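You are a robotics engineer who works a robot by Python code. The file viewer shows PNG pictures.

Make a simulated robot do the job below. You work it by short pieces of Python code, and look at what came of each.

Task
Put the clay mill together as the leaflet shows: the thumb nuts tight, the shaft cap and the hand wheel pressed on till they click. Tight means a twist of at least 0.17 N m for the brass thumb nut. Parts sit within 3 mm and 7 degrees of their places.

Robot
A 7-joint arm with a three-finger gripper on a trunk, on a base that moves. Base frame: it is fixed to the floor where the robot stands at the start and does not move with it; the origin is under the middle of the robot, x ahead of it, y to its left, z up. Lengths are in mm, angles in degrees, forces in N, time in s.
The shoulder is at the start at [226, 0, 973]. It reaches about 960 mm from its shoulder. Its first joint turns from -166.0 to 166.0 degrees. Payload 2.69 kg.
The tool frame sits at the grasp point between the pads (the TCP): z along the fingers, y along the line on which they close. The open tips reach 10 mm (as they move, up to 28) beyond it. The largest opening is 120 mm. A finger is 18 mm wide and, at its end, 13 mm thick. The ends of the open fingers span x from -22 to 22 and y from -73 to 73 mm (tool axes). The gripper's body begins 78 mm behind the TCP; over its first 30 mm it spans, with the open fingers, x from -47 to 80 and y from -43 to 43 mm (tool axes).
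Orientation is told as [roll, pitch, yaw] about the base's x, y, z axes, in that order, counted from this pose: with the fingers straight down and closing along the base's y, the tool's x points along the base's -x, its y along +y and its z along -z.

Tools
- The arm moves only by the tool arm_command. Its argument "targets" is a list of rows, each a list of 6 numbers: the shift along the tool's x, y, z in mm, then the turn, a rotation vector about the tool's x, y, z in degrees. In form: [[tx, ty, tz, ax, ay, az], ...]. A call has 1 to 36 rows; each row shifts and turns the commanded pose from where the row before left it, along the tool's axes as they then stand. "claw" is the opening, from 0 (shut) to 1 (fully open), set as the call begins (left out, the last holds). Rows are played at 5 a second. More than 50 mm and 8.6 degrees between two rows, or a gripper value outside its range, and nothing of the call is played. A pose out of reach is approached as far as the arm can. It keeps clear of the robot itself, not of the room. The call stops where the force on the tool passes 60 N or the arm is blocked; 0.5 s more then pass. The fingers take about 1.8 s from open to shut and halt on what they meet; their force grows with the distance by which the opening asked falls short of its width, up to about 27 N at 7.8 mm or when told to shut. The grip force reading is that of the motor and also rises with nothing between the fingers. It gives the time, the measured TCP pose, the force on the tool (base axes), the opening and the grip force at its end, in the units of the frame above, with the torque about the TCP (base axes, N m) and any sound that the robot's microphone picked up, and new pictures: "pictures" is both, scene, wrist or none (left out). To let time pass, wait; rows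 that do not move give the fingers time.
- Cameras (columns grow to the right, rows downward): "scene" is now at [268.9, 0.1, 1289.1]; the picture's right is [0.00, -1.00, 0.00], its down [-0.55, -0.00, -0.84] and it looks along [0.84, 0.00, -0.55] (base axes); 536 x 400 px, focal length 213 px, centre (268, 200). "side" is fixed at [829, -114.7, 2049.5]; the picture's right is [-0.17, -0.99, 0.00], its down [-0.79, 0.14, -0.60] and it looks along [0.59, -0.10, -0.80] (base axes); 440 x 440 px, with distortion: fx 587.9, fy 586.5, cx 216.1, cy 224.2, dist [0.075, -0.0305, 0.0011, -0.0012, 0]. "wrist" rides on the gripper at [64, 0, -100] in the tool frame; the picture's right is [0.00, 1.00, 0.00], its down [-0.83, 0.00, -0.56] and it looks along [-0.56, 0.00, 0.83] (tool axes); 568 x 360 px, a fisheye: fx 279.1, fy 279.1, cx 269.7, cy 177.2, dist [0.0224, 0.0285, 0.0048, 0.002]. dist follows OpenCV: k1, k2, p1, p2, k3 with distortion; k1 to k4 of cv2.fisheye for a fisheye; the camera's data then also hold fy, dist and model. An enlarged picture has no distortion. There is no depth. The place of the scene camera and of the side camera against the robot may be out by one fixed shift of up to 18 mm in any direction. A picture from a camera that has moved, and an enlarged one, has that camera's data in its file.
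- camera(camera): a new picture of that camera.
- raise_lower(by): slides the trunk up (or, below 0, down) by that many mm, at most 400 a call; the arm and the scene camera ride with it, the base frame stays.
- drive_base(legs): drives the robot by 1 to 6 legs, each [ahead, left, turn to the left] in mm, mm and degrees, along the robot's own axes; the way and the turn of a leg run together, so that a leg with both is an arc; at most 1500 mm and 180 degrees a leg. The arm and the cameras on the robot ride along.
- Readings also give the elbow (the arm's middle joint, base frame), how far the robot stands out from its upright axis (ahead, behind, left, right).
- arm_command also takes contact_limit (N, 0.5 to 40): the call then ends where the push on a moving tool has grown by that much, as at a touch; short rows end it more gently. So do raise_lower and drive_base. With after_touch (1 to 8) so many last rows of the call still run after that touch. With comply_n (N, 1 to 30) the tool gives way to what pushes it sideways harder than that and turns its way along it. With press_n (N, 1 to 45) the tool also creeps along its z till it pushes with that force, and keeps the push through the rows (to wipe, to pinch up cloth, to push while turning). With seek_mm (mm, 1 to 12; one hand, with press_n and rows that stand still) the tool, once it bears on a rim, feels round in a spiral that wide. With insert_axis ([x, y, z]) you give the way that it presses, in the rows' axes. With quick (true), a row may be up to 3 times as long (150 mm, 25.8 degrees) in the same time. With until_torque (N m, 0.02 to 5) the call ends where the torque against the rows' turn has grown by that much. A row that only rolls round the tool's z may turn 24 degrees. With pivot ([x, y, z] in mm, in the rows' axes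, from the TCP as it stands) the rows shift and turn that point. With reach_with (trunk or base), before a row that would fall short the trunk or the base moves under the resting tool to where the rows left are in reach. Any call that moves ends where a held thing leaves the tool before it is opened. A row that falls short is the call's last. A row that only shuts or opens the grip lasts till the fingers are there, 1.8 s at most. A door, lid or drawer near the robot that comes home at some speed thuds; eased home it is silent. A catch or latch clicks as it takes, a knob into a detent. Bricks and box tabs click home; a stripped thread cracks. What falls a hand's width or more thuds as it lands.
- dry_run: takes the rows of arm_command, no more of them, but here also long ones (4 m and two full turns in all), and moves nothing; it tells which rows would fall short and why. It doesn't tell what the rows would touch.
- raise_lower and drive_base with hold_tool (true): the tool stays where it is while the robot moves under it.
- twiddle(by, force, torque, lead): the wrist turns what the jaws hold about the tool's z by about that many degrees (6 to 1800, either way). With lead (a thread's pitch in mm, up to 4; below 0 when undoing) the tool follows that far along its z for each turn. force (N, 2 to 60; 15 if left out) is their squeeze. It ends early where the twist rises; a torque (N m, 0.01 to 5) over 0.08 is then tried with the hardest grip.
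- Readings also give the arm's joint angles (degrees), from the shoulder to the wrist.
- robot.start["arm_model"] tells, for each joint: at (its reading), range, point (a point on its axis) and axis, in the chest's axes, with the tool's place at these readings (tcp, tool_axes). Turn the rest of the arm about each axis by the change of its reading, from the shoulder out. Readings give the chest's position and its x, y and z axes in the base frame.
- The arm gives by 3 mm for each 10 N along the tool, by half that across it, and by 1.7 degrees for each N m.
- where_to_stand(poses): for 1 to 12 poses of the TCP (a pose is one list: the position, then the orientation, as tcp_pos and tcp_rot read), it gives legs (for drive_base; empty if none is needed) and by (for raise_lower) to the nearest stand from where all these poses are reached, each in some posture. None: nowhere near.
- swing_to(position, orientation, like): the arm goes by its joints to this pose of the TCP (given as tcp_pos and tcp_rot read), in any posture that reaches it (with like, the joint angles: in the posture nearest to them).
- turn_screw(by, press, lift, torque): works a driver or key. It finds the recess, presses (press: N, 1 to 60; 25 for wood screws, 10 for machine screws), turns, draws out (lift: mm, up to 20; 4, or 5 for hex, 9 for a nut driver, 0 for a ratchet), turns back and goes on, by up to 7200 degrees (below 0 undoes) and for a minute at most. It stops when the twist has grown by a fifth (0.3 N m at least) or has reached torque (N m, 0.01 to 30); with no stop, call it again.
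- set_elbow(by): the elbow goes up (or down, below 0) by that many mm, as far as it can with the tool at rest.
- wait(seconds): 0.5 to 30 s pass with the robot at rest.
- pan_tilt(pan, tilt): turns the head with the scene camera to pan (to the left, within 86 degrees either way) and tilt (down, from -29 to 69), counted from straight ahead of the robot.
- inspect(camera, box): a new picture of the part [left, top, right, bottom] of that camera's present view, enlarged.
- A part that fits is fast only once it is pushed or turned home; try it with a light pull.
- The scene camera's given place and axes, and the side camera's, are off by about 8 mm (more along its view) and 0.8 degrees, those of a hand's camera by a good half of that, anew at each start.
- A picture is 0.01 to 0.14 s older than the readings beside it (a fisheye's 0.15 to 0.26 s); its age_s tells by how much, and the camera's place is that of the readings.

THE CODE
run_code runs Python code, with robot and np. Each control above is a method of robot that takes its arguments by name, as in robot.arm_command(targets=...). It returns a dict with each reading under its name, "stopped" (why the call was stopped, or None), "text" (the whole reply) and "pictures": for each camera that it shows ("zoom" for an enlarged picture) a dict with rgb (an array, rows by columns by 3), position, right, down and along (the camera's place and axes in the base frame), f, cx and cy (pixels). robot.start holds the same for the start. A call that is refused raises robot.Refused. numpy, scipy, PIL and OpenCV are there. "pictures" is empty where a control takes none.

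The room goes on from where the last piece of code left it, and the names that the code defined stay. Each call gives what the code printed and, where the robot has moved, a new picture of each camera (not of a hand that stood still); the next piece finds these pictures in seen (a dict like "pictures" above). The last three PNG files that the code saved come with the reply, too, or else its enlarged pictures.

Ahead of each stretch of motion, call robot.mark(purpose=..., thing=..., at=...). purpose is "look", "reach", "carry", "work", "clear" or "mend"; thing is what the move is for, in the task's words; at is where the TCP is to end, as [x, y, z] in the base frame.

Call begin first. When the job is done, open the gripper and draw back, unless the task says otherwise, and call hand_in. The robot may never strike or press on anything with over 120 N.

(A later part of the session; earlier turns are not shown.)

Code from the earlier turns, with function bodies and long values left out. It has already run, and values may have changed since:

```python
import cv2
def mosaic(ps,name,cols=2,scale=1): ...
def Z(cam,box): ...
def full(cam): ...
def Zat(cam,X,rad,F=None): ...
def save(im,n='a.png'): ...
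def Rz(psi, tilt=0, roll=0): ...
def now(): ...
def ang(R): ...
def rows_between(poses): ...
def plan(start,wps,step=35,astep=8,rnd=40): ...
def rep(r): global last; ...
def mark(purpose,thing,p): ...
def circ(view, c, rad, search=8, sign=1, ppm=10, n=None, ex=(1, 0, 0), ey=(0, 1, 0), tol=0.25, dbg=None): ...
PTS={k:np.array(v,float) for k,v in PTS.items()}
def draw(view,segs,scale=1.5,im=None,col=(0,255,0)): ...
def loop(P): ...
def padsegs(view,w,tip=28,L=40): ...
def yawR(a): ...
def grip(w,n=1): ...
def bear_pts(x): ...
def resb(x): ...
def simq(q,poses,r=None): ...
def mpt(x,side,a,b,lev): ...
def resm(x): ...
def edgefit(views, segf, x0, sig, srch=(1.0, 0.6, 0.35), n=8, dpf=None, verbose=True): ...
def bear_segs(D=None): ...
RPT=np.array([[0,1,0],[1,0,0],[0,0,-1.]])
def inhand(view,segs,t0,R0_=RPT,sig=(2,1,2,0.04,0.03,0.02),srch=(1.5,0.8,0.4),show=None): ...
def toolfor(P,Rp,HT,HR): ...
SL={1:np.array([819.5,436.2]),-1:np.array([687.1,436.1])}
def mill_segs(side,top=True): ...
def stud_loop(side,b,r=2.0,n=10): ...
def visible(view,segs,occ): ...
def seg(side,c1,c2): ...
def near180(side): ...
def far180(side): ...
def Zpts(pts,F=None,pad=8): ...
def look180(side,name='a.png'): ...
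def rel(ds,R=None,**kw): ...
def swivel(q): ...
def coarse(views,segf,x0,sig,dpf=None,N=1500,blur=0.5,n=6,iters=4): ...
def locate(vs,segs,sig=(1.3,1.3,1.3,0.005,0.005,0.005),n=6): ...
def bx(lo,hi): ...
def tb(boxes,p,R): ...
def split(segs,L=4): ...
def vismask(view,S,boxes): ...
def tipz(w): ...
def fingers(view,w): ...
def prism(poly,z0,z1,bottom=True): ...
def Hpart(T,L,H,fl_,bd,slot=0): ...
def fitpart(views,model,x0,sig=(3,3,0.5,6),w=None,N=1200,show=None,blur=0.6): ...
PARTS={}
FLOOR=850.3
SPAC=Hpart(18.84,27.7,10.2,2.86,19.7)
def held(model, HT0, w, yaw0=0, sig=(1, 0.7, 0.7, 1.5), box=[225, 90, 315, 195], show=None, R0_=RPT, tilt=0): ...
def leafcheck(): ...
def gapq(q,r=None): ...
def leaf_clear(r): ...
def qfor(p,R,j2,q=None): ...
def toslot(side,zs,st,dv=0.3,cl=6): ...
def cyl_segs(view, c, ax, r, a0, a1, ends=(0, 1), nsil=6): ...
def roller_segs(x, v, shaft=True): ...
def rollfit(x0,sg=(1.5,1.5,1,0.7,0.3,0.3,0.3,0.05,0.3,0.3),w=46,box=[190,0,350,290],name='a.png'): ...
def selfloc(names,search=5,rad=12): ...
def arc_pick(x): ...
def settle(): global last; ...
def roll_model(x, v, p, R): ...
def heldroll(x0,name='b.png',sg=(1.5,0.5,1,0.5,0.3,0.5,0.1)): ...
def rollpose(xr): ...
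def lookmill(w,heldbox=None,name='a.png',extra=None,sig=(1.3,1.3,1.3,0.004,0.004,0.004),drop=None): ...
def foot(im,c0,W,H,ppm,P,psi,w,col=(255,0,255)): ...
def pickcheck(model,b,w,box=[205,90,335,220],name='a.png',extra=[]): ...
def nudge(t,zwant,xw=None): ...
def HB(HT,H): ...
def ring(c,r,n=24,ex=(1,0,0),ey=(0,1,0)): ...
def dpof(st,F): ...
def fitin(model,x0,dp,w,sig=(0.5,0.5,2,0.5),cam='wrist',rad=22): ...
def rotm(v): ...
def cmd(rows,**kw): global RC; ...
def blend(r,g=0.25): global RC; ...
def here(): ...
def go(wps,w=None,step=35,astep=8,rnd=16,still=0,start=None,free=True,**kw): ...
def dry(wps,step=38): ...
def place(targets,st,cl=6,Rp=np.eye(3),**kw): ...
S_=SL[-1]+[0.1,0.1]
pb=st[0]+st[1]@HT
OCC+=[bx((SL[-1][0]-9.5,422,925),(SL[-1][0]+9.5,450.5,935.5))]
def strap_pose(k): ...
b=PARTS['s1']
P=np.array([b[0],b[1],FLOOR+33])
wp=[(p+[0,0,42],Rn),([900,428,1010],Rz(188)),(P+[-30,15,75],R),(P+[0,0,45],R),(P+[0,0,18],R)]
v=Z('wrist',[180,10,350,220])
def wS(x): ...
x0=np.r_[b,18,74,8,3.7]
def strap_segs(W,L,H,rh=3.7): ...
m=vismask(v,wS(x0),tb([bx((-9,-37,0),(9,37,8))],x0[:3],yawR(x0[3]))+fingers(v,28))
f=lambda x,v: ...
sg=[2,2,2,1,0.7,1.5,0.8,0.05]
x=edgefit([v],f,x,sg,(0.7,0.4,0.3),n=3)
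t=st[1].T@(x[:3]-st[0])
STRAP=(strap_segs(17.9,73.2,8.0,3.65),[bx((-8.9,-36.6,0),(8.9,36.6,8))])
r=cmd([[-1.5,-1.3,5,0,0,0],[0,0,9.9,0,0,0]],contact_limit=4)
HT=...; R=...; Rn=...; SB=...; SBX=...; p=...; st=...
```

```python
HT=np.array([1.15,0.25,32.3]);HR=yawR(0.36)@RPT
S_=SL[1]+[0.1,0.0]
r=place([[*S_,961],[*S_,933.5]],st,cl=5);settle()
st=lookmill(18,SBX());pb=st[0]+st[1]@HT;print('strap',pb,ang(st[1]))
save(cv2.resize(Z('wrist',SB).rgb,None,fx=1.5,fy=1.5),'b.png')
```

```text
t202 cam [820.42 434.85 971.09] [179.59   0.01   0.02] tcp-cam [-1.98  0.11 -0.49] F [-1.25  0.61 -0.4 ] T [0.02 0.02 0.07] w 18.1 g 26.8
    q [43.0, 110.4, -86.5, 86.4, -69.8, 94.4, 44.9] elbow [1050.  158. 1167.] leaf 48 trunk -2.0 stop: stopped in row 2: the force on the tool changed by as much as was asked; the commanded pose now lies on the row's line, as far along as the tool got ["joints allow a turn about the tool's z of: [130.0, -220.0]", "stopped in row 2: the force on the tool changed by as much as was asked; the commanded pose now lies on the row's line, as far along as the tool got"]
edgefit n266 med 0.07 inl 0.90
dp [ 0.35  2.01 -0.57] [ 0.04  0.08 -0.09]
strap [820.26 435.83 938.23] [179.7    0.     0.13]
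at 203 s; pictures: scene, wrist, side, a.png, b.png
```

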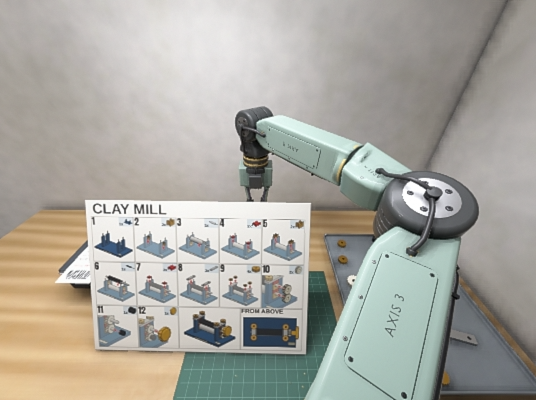

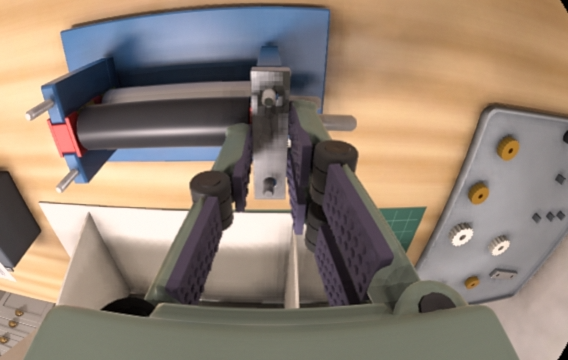

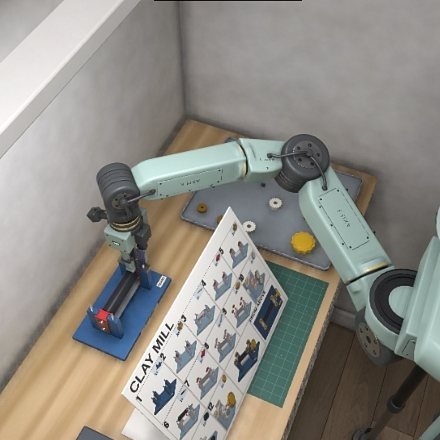

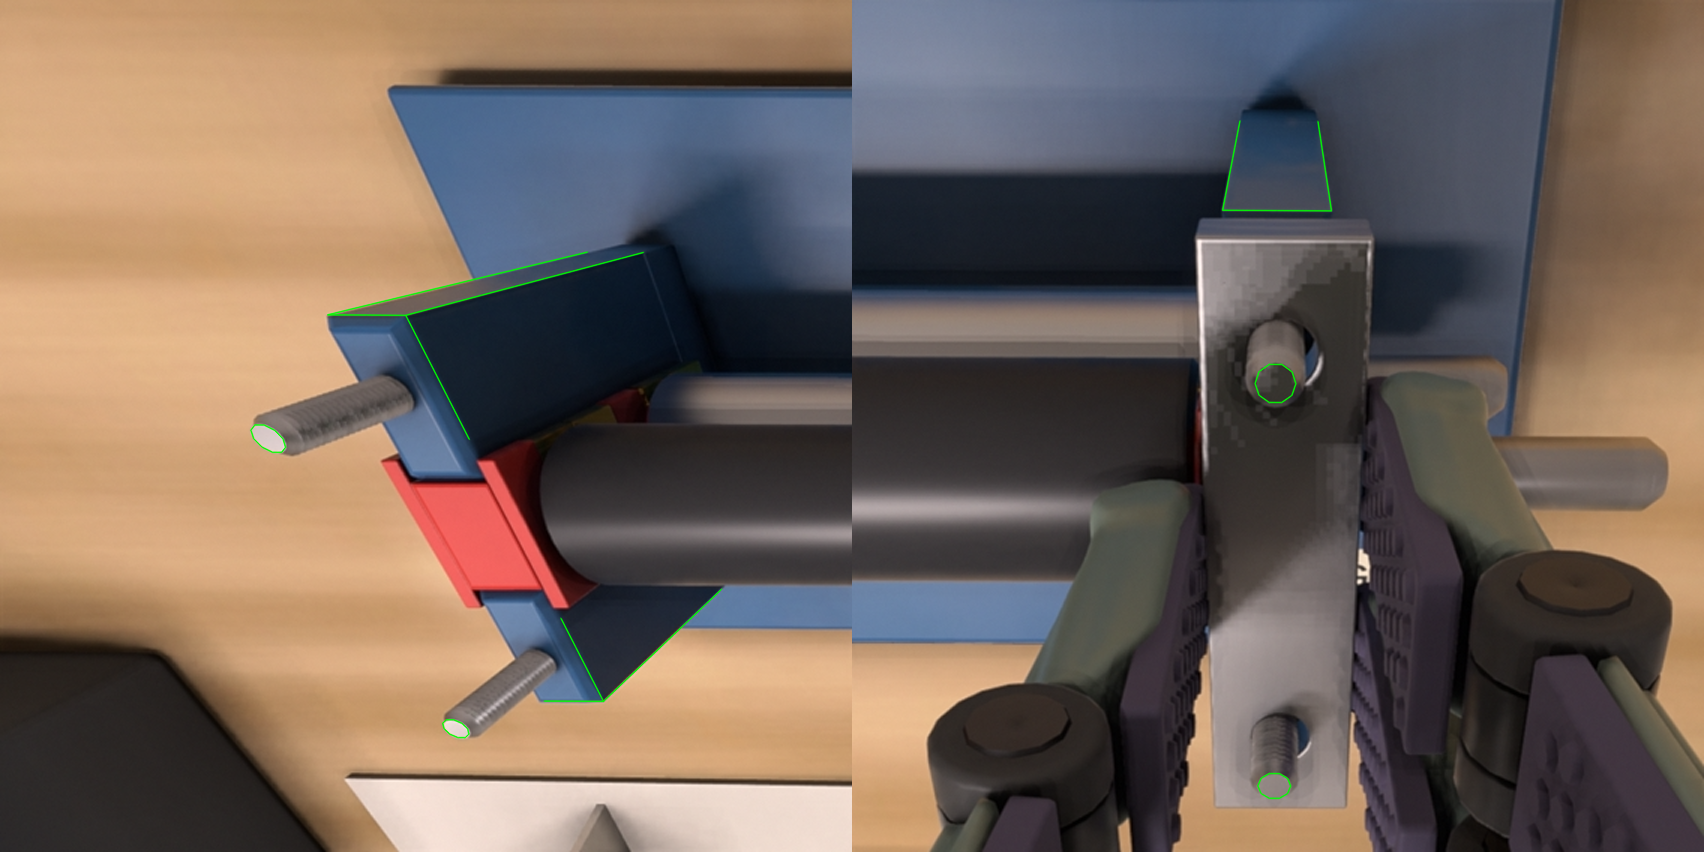

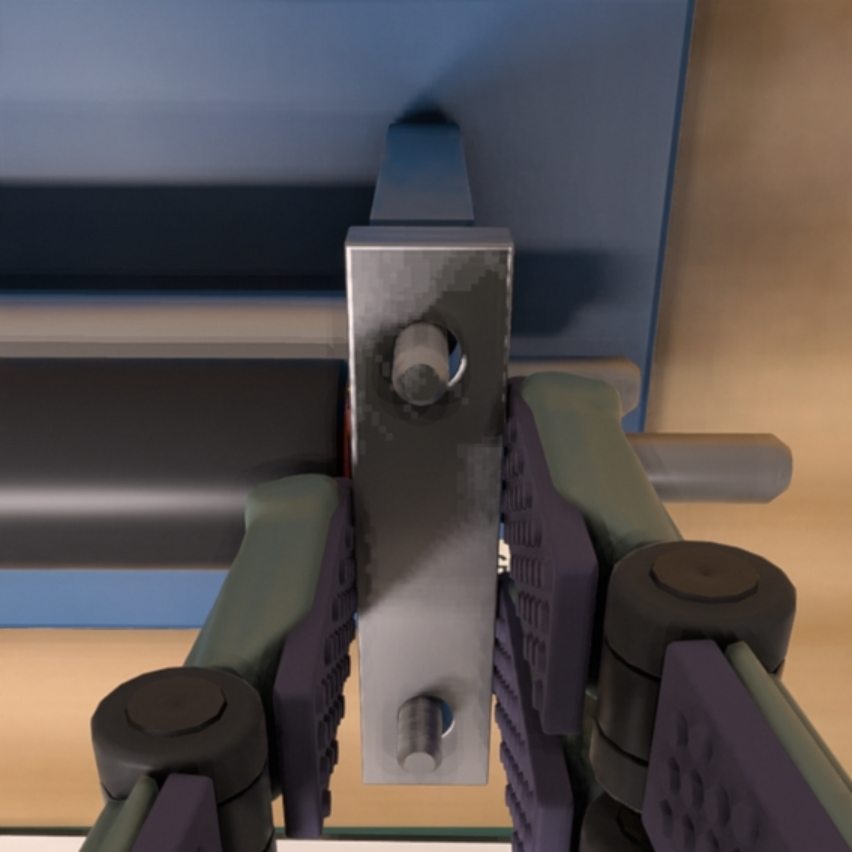

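```python
OCC+=[bx((SL[1][0]-9.3,399,935.5),(SL[1][0]+9.3,473.5,944))]
mark('clear','steel strap',[820,435,1005])
grip(28)
b=PARTS['s2'];R=Rz(180-b[3]);P=np.array([b[0],b[1],FLOOR+33])
p,Rn=here()
wp=[(p+[0,0,36],Rn),([960,400,1005],Rz(160)),(P+[-30,25,75],Rz(112)),(P+[0,0,45],R),(P+[0,0,18],R)]
if dry(wp+[(P,R)]):
    mark('reach','steel strap',P)
    go(wp,step=38,rnd=12);settle()
    dz=Zat('side',[819,436,930],55)
    t=pickcheck(STRAP,b,28,box=[180,10,350,220],extra=[dz.rgb])
```

```text
t204 cam [821.45 434.23 970.21] [179.46  -0.01   0.15] tcp-cam [-2.15 -0.02  0.89] F [0.11 0.55 0.  ] T [ 0.01  0.04 -0.02] w 27.5 g 0.1
    q [43.0, 110.4, -86.5, 86.3, -69.8, 94.5, 44.8] elbow [1050.  158. 1167.] leaf 48 trunk -2.0 stop: None ['mean force: [-0.4, 0.02, -0.06]', "joints allow a turn about the tool's z of: [130.0, -220.0]"]
every row is in reach
t208 cam [1243.96  141.04  899.38] [106.73  -0.19  -0.11] tcp-cam [-0.42 -0.77  1.12] F [-0.53  0.25  0.3 ] T [-0.02  0.02  0.02] w 27.5 g 0.0
    q [112.1, 98.7, -81.7, 107.4, -79.2, 95.4, -76.3] elbow [1190. -213. 1099.] leaf 243 trunk -2.0 stop: None ["joints allow a turn about the tool's z of: [150.0, -90.0]"]
    aim error [-2.25 -0.69 -1.91] cmd [106.72  -0.05  -0.03]
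edgefit n163 med 0.07 inl 0.88
[1244.77  142.69  851.42   73.58]
part in tool [-0.38  2.19 47.9 ] yaw err -0.27999964142044576
at 209 s; pictures: scene, wrist, side, a.png
```

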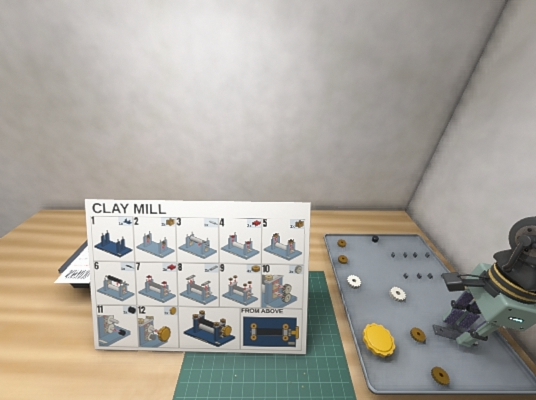

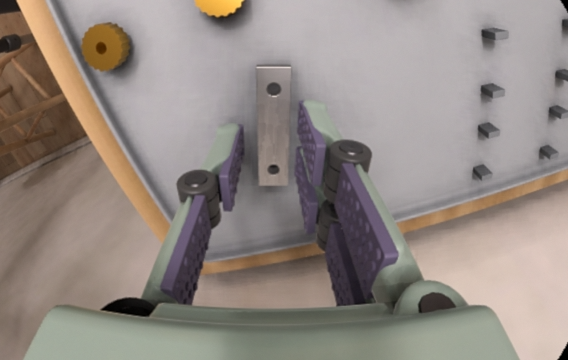

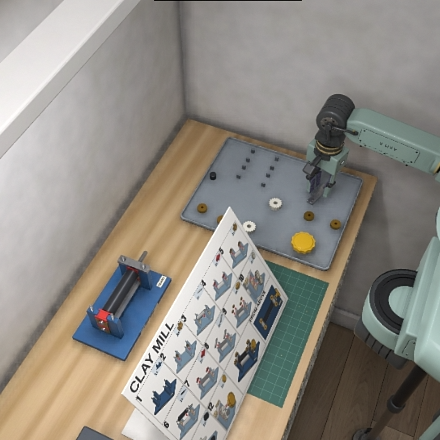

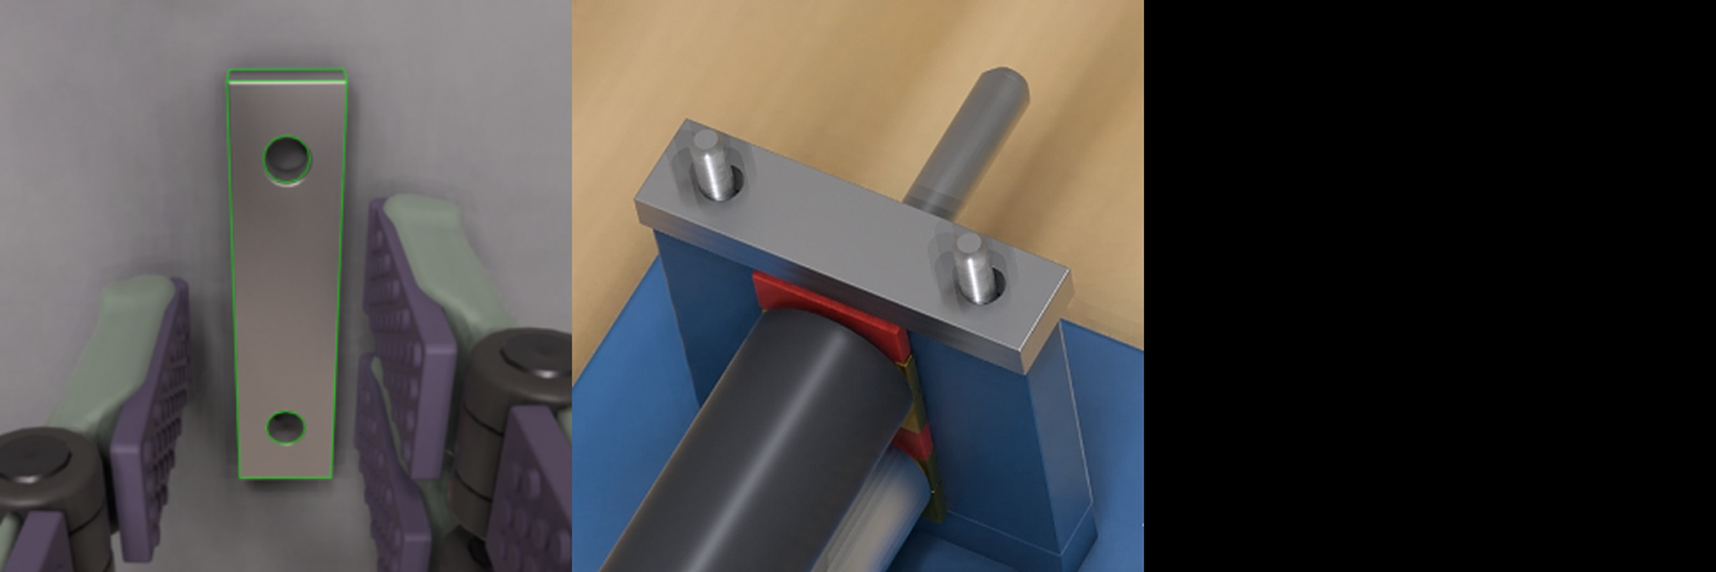

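```python
r=cmd([[-0.6,1.9,5,0,0,0],[0,0,10,0,0,0]],contact_limit=4);rep(r)
if not r['stopped']:
    grip(8);settle();sh=[]
    HT,HR=held(STRAP,[0,0.3,32.9],18,show=sh,box=SB,sig=(1,0.7,1,1))
    p,Rn=here();pt,R=toolfor([*SL[-1],968],np.eye(3),HT,HR)
    mark('carry','steel strap',pt)
    go([(p+[0,0,55],Rn),([1120,290,1000],Rz(125)),([960,425,1012],Rz(160)),([810,436,1013],R),(pt+[20,0,11],R),(pt,R)],step=38,rnd=14)
    r=robot.set_elbow(by=45);rep(r);settle()
    HT2,HR=held(STRAP,HT,18,show=sh,box=SB,sig=(1,0.7,1,1));HT=(HT+HT2)/2
    st=lookmill(18,SBX());print('strap',st[0]+st[1]@HT,ang(st[1]))
    mosaic(sh,'b.png')
```

```text
t210 cam [1245.95  143.14  884.88] [106.79  -0.29  -0.08] tcp-cam [-0.54  1.73  0.42] F [ 0.39 -0.58 -0.1 ] T [0.02 0.   0.02] w 27.5 g 0.1
    q [111.7, 97.7, -83.2, 107.7, -80.6, 94.3, -76.0] elbow [1189. -211. 1090.] leaf 243 trunk -2.0 stop: None ["joints allow a turn about the tool's z of: [180.0, -90.0]"]
t210 cam [1245.91  143.02  884.92] [106.81  -0.31  -0.11] tcp-cam [-0.53  1.72  0.38] F [-0.42 -0.64 -0.3 ] T [-0.02 -0.02  0.  ] w 18.0 g 27.3
    q [111.7, 97.7, -83.2, 107.7, -80.6, 94.3, -76.0] elbow [1191. -210. 1090.] leaf 243 trunk -2.0 stop: None ['mean force: [-0.04, 0.03, 0.15]', "joints allow a turn about the tool's z of: [180.0, -90.0]"]
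edgefit n140 med 0.08 inl 0.85
held [-0.4   0.24 32.94] [0.22 0.   0.  ]
t216 cam [ 690.09  437.25 1004.49] [179.78   0.19  -0.02] tcp-cam [-1.39  0.22  1.31] F [0.61 0.89 0.  ] T [0.   0.   0.02] w 18.0 g 27.1
    q [25.6, 113.7, -87.9, 77.2, -67.5, 96.8, 53.6] elbow [ 955.  200. 1186.] leaf 25 trunk -2.0 stop: None ["joints allow a turn about the tool's z of: [120.0, -230.0]"]
    aim error [2.98 0.66 3.65] cmd [179.82   0.06  -0.  ]
t216 cam [ 689.76  437.02 1004.55] [179.7    0.13  -0.  ] tcp-cam [-1.32  0.28  1.45] F [-0.5   0.03 -0.9 ] T [ 0.04 -0.    0.01] w 18.0 g 26.9
    q [24.9, 122.5, -99.3, 77.1, -56.5, 89.1, 49.4] elbow [ 945.  181. 1226.] leaf 64 trunk -2.0 stop: None []
edgefit n137 med 0.10 inl 0.87
held [-0.53  0.36 33.14] [ 0.2   0.   -0.01]
edgefit n179 med 0.07 inl 0.92
dp [-0.91  0.6  -0.07] [ 0.11  0.08 -0.11]
strap [689.2  437.76 971.02] [179.84   0.24   0.09]
at 217 s; pictures: scene, wrist, side, a.png, b.png
```

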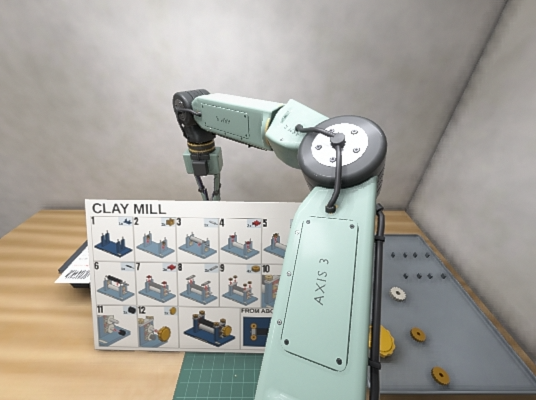

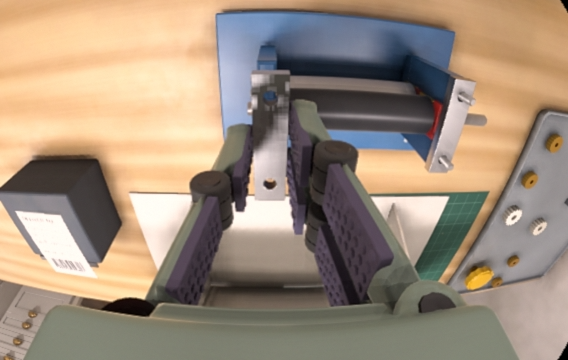

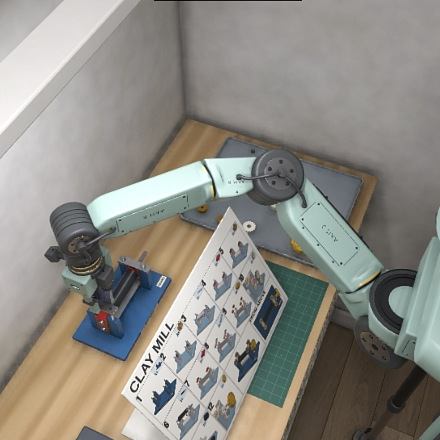

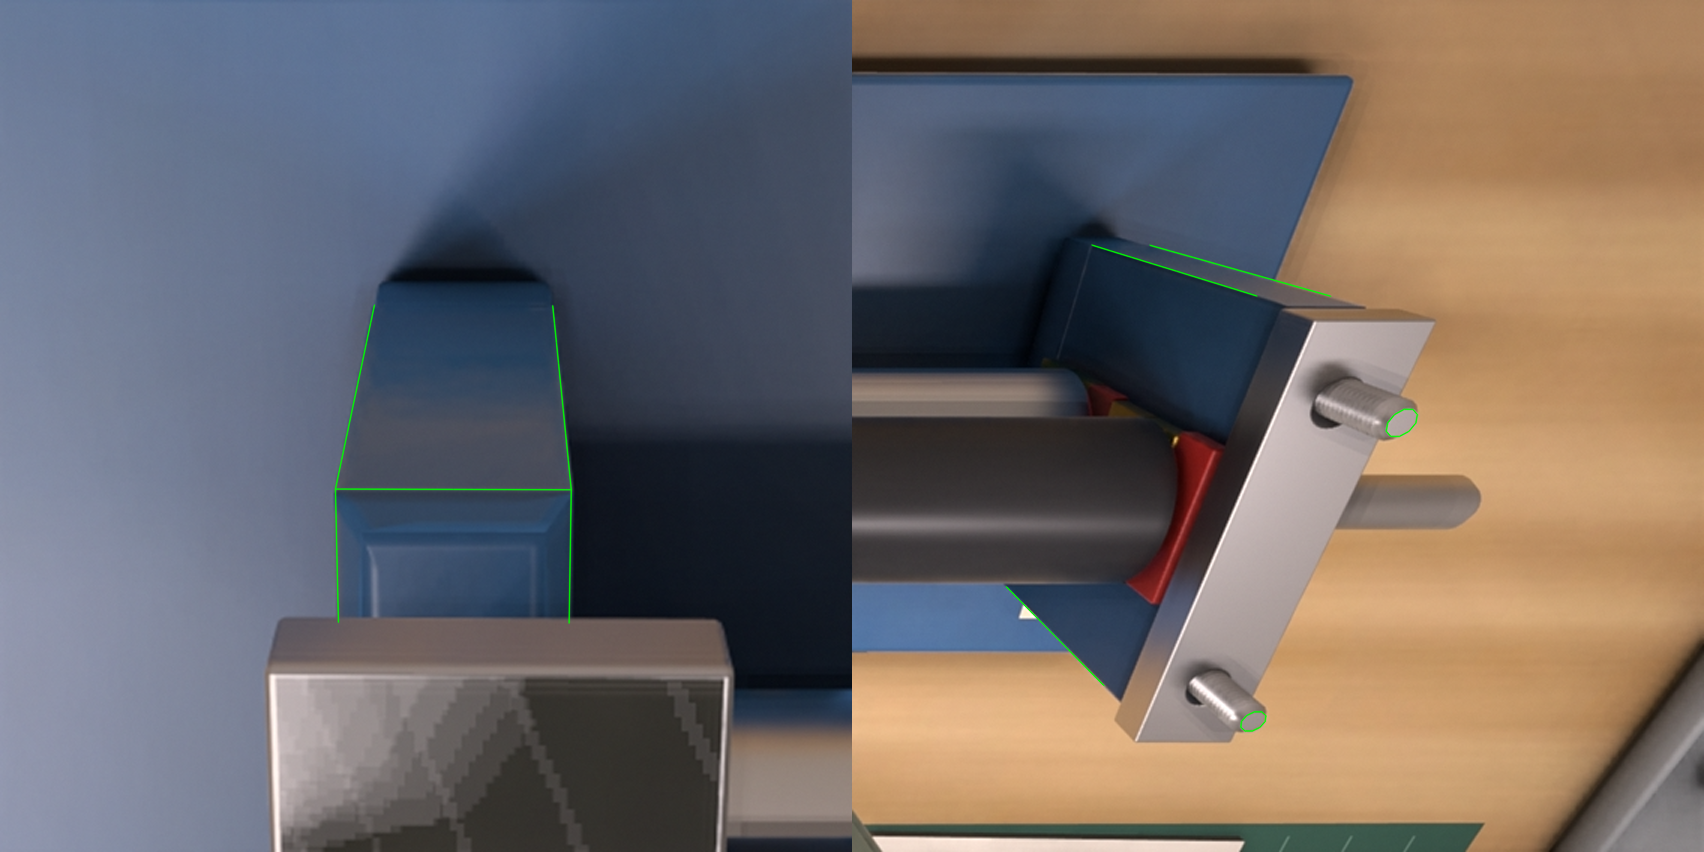

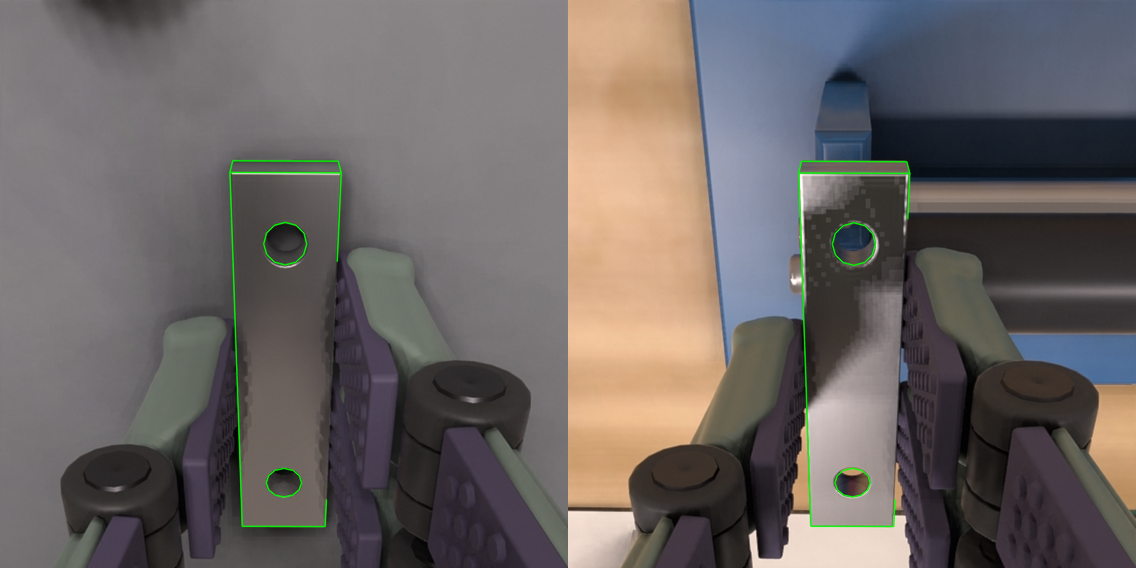

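```python
S_=SL[-1]+np.array([0.1,0])
mark('carry','strap',[S_[0],S_[1],967])
r=place([[*S_,961],[*S_,933.5]],st,cl=5)
settle(); st=lookmill(18,SBX())
print(st)
```

```text
t219 cam [687.4  436.59 972.11] [179.7   -0.37   0.08] tcp-cam [-1.37  0.18 -0.11] F [-0.22  0.33 -2.1 ] T [0.   0.   0.02] w 18.0 g 26.9
    q [25.8, 115.5, -94.6, 79.7, -63.9, 90.4, 53.1] elbow [ 953.  197. 1192.] leaf 27 trunk -1.0 stop: stopped in row 2: the force on the tool changed by as much as was asked; the commanded pose now lies on the row's line, as far along as the tool got ["joints allow a turn about the tool's z of: [120.0, -230.0]", "stopped in row 2: the force on the tool changed by as much as was asked; the commanded pose now lies on the row's line, as far along as the tool got"]
edgefit n216 med 0.06 inl 0.89
dp [-0.9  -0.06 -1.78] [ 0.09 -0.09 -0.09]
(array([686.42, 436.87, 970.31]), array([[-0.,  1., -0.],
       [ 1.,  0., -0.],
       [-0., -0., -1.]]))
at 220 s; pictures: scene, wrist, side, a.png
```

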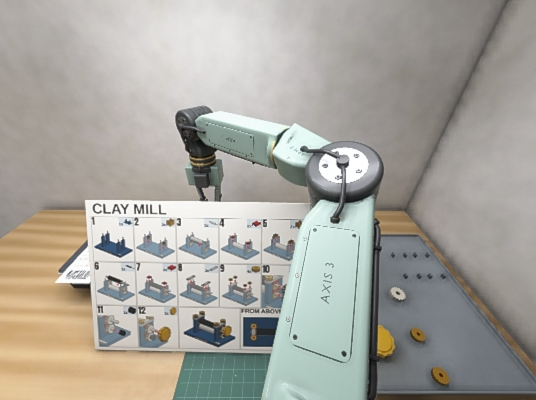

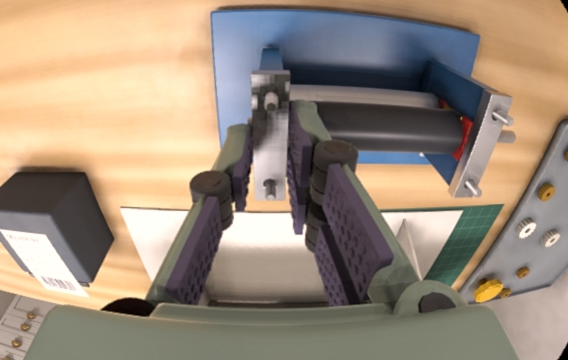

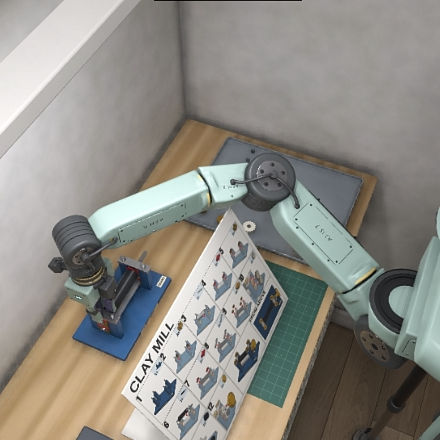

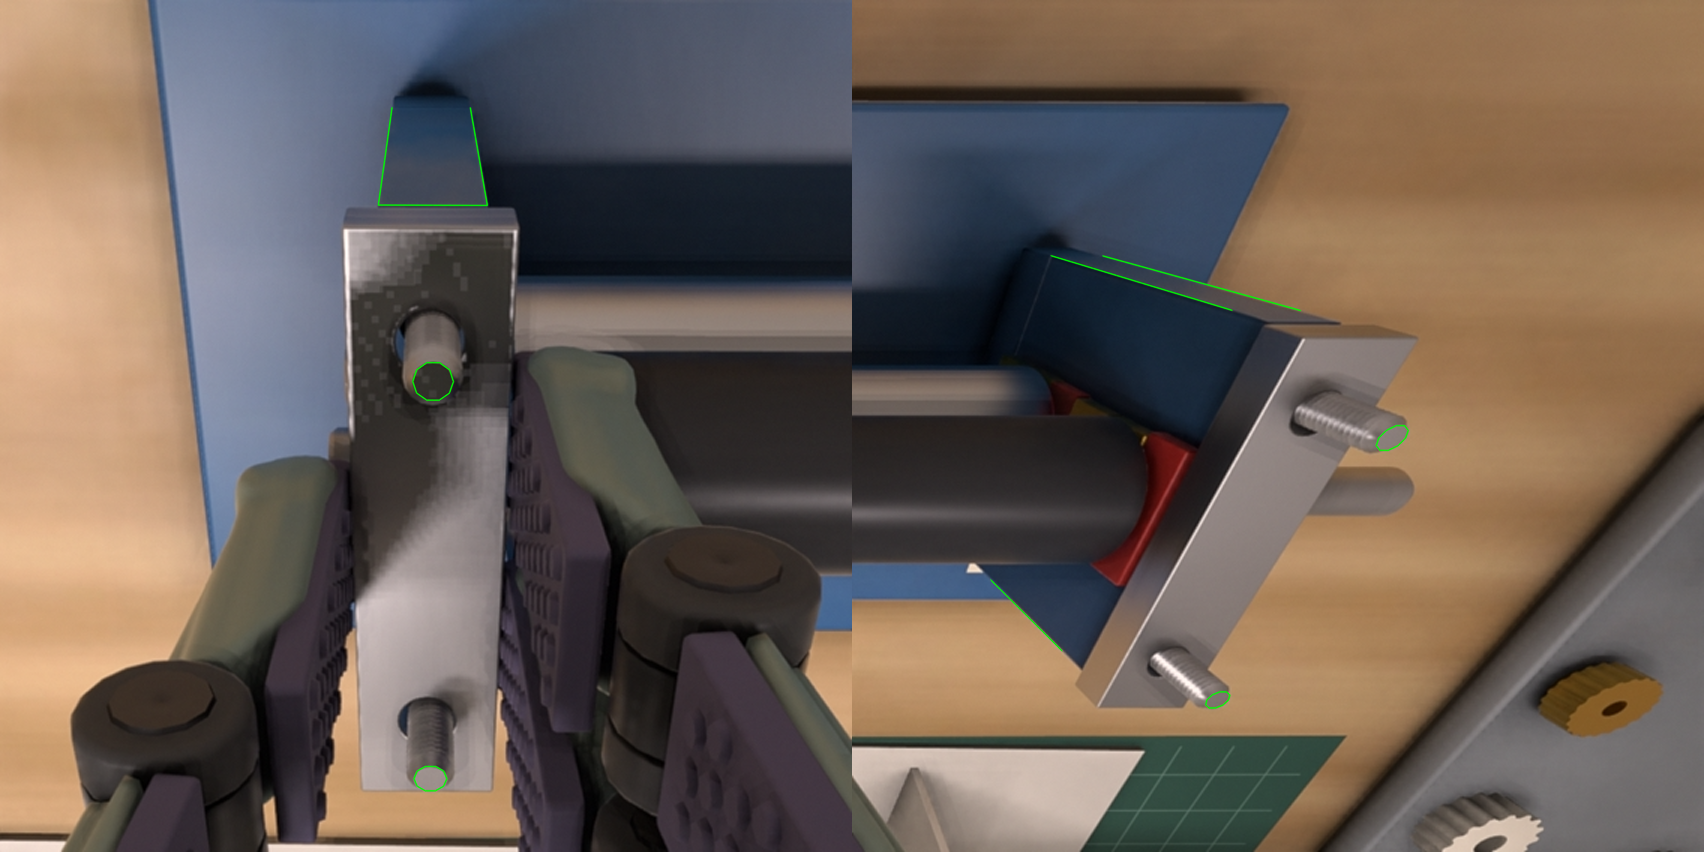

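```python
print('strap bottom',st[0]+st[1]@HT)
OCC+=[bx((SL[-1][0]-9.3,399,935.5),(SL[-1][0]+9.3,473.5,944))]
print(PTS)
Fs=full('scene')
a=Zat('scene',np.array([1166.1,138.9,857]),25);b=Zat('scene',np.array([1167.8,70.6,857]),25)
c=Z('scene',[215,258,275,310]);d=Z('scene',[90,300,190,352])
import inspect as _i
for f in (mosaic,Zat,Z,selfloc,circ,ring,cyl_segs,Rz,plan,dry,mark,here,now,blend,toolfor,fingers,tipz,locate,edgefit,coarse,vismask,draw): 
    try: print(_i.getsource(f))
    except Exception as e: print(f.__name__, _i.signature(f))
print([k for k in dir(a) if not k.startswith('_')])
```

```text
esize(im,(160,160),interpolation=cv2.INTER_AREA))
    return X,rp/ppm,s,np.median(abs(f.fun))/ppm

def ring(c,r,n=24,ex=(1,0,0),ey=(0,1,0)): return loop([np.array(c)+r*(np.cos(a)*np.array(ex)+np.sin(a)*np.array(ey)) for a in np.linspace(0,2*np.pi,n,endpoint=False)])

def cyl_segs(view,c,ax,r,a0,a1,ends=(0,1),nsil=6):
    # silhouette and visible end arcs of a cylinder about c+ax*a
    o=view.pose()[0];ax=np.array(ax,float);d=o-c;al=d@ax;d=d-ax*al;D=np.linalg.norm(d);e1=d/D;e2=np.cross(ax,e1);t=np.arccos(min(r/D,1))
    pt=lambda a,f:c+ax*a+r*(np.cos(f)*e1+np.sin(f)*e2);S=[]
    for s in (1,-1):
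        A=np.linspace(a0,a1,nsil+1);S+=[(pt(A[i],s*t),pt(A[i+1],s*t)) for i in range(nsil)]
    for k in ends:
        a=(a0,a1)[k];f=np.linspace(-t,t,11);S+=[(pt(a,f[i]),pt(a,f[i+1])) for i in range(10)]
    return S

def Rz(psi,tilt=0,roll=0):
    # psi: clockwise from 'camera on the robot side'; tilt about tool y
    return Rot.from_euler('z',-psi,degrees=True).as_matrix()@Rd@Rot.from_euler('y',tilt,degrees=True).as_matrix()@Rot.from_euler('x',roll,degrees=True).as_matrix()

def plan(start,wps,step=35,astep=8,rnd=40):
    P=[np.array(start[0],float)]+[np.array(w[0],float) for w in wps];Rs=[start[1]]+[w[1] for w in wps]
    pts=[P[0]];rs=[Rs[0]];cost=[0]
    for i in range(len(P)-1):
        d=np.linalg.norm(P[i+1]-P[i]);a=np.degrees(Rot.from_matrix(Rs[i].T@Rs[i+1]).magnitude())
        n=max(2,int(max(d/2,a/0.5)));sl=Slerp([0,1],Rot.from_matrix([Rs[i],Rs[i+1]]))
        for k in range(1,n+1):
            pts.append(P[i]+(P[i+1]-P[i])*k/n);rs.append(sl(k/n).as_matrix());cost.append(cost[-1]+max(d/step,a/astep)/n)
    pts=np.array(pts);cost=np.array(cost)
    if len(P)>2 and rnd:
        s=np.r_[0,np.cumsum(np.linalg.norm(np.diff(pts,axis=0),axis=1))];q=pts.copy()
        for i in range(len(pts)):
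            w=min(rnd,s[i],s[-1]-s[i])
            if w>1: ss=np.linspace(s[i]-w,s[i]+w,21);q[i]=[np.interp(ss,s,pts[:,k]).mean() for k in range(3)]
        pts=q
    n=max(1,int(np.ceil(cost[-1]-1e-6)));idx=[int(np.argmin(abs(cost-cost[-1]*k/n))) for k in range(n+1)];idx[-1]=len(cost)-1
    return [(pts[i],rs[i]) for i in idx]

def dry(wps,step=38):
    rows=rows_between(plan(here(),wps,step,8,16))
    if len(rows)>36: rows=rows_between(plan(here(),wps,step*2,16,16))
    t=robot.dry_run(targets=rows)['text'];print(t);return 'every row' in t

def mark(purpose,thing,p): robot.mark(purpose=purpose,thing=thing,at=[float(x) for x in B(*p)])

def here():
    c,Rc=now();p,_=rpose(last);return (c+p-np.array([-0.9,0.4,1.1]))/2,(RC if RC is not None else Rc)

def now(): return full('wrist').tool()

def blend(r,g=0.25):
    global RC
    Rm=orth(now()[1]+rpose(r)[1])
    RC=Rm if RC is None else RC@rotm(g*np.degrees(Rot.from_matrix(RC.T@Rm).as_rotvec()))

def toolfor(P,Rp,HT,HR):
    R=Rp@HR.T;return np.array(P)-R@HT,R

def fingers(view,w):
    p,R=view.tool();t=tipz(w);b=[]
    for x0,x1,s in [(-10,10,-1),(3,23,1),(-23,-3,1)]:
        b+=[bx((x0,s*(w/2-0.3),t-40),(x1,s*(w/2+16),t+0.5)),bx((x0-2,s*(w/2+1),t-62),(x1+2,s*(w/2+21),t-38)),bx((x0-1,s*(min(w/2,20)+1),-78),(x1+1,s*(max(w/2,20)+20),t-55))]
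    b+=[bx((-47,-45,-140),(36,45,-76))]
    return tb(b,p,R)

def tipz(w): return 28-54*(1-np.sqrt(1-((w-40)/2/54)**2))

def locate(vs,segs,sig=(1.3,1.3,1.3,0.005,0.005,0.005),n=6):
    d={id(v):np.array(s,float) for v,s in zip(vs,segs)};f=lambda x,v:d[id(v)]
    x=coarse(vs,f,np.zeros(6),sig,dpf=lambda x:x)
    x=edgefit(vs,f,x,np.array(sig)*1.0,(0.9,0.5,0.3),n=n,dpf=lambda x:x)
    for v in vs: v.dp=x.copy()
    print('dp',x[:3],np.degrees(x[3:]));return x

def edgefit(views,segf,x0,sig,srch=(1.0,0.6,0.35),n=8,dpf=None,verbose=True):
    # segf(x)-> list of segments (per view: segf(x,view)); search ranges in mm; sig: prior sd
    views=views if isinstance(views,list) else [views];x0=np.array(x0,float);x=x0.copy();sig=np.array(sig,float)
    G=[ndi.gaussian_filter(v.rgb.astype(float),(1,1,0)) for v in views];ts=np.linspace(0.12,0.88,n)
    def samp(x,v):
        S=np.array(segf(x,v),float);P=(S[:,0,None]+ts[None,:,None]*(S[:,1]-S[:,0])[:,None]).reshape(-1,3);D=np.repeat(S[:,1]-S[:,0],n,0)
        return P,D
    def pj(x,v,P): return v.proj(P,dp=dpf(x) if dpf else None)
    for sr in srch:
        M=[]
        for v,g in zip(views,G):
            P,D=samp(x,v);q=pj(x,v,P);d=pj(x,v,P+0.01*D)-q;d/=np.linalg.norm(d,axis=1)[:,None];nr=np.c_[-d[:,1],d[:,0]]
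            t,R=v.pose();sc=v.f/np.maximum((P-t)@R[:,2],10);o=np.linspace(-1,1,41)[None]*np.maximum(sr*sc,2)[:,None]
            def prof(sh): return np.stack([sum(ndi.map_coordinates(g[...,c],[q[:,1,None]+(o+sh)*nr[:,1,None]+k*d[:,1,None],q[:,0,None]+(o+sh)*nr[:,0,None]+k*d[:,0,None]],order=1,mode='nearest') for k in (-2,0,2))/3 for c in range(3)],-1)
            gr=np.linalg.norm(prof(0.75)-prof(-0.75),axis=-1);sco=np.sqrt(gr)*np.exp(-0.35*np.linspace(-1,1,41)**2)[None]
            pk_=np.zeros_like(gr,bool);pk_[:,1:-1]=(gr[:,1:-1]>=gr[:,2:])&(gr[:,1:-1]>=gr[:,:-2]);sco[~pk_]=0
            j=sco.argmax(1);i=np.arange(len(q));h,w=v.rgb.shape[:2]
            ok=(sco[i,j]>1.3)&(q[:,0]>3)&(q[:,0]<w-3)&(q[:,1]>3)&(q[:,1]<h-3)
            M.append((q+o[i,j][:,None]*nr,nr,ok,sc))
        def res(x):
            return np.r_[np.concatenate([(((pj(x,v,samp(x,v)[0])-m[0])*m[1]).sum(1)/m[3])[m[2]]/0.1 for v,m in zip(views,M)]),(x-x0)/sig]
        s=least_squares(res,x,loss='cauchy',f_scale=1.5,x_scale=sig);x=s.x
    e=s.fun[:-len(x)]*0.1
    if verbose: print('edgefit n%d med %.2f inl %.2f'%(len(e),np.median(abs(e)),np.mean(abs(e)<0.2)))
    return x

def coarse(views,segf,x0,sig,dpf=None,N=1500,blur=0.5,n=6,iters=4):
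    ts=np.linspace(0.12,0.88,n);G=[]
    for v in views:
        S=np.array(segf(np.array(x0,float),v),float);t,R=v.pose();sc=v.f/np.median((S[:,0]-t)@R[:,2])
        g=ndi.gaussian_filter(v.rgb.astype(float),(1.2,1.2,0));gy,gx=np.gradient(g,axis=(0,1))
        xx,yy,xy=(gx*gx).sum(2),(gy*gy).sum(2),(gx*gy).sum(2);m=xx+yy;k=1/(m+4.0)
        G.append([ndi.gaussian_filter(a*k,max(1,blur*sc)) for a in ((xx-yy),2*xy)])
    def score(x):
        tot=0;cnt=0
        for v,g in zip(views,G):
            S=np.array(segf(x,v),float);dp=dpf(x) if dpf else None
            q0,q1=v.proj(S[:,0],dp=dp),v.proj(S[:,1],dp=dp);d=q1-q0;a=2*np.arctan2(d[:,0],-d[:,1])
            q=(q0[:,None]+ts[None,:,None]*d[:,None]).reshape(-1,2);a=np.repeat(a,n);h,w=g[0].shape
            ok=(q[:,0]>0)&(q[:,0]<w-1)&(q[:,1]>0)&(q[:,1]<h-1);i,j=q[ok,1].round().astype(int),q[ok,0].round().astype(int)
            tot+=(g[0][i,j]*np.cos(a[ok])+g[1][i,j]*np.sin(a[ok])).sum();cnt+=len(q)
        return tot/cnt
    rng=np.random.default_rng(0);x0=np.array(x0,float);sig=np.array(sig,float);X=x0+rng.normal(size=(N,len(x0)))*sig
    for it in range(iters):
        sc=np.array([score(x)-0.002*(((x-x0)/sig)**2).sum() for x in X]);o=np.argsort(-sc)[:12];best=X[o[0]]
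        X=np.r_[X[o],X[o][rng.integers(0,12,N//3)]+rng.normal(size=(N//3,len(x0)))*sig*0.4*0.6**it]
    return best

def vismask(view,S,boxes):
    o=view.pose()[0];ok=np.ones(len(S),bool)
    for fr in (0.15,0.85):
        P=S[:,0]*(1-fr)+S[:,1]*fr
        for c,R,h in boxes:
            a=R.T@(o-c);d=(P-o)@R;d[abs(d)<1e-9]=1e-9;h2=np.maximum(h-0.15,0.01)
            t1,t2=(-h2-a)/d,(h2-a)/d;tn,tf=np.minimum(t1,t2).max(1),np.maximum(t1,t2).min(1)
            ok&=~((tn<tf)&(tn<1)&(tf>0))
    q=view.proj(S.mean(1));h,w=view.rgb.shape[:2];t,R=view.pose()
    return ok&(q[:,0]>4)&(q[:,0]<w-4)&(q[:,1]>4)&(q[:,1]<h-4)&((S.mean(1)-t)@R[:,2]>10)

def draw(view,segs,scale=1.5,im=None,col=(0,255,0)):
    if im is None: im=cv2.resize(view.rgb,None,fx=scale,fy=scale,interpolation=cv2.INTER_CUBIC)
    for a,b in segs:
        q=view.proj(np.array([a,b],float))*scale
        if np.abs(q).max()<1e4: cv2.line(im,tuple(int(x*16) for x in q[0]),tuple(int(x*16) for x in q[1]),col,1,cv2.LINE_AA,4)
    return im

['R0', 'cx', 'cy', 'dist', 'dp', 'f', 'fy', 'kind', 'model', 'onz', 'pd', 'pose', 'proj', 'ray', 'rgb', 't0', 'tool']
at 220 s; pictures: 724_zoom.png, 725_zoom.png, 726_zoom.png
```

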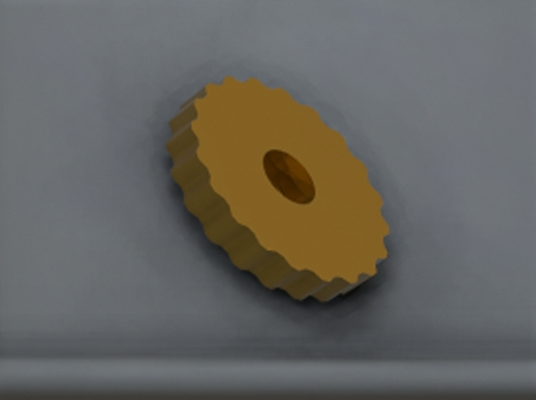

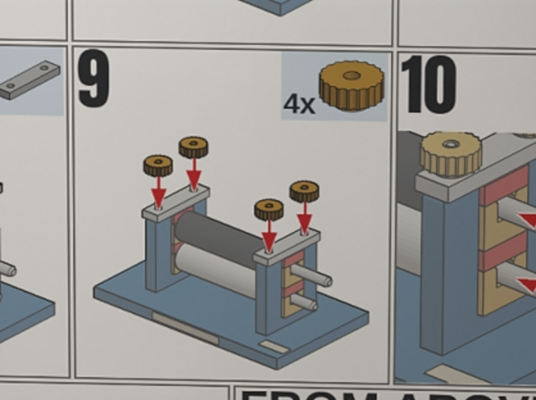

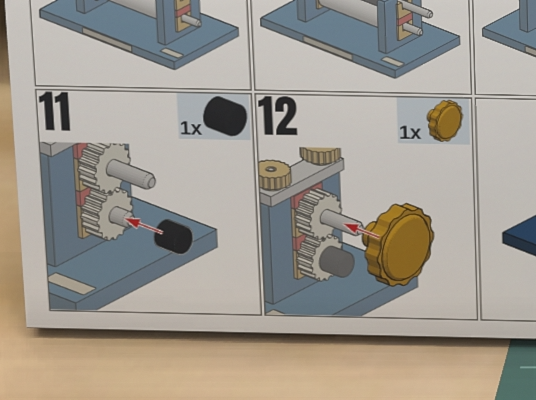

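```python
print('strap bottom',st[0]+st[1]@HT, len(OCC))
print({k:np.round(v,1) for k,v in PTS.items()})
ims=[]
for cam,n in (('scene','n3'),('scene','n4'),('wrist','n1'),('wrist','n2')):
    c=np.array(PTS[n][:3],float);v=Zat(cam,c-[0,0,5],22)
    S=list(ring(c,13))+list(ring(c,3.4))+cyl_segs(v,c,(0,0,-1),13,0,13,ends=(1,))+cyl_segs(v,c,(0,0,-1),13,0,10,ends=(1,))
    ims.append(draw(v,S,1.3))
mosaic(ims,'a.png',2)
```

```text
strap bottom [686.72 436.26 937.28] 14
{'n1': array([1079.7,  393.9,  863.4]), 'n2': array([1065.4,  332.5,  863.4]), 'n3': array([1166.1,  138.9,  863.4]), 'n4': array([1167.8,   70.6,  863.4]), 'g1': array([1073.8,  263.2,  862.3]), 'g2': array([1169.3,  229.9,  862.3]), 's1a': array([1191.9,  350.9,  858.3]), 's1b': array([1167.2,  307.2,  858.3]), 's2a': array([1222.4,  148.4,  858.3]), 's2b': array([1270.5,  133.9,  858.3]), 'tRB': array([819.4, 461.1, 957. ]), 'tRF': array([819.5, 410.9, 957. ]), 'tLB': array([687.3, 460.6, 957. ]), 'tLF': array([687.2, 411.1, 957. ])}
at 220 s; pictures: a.png
```

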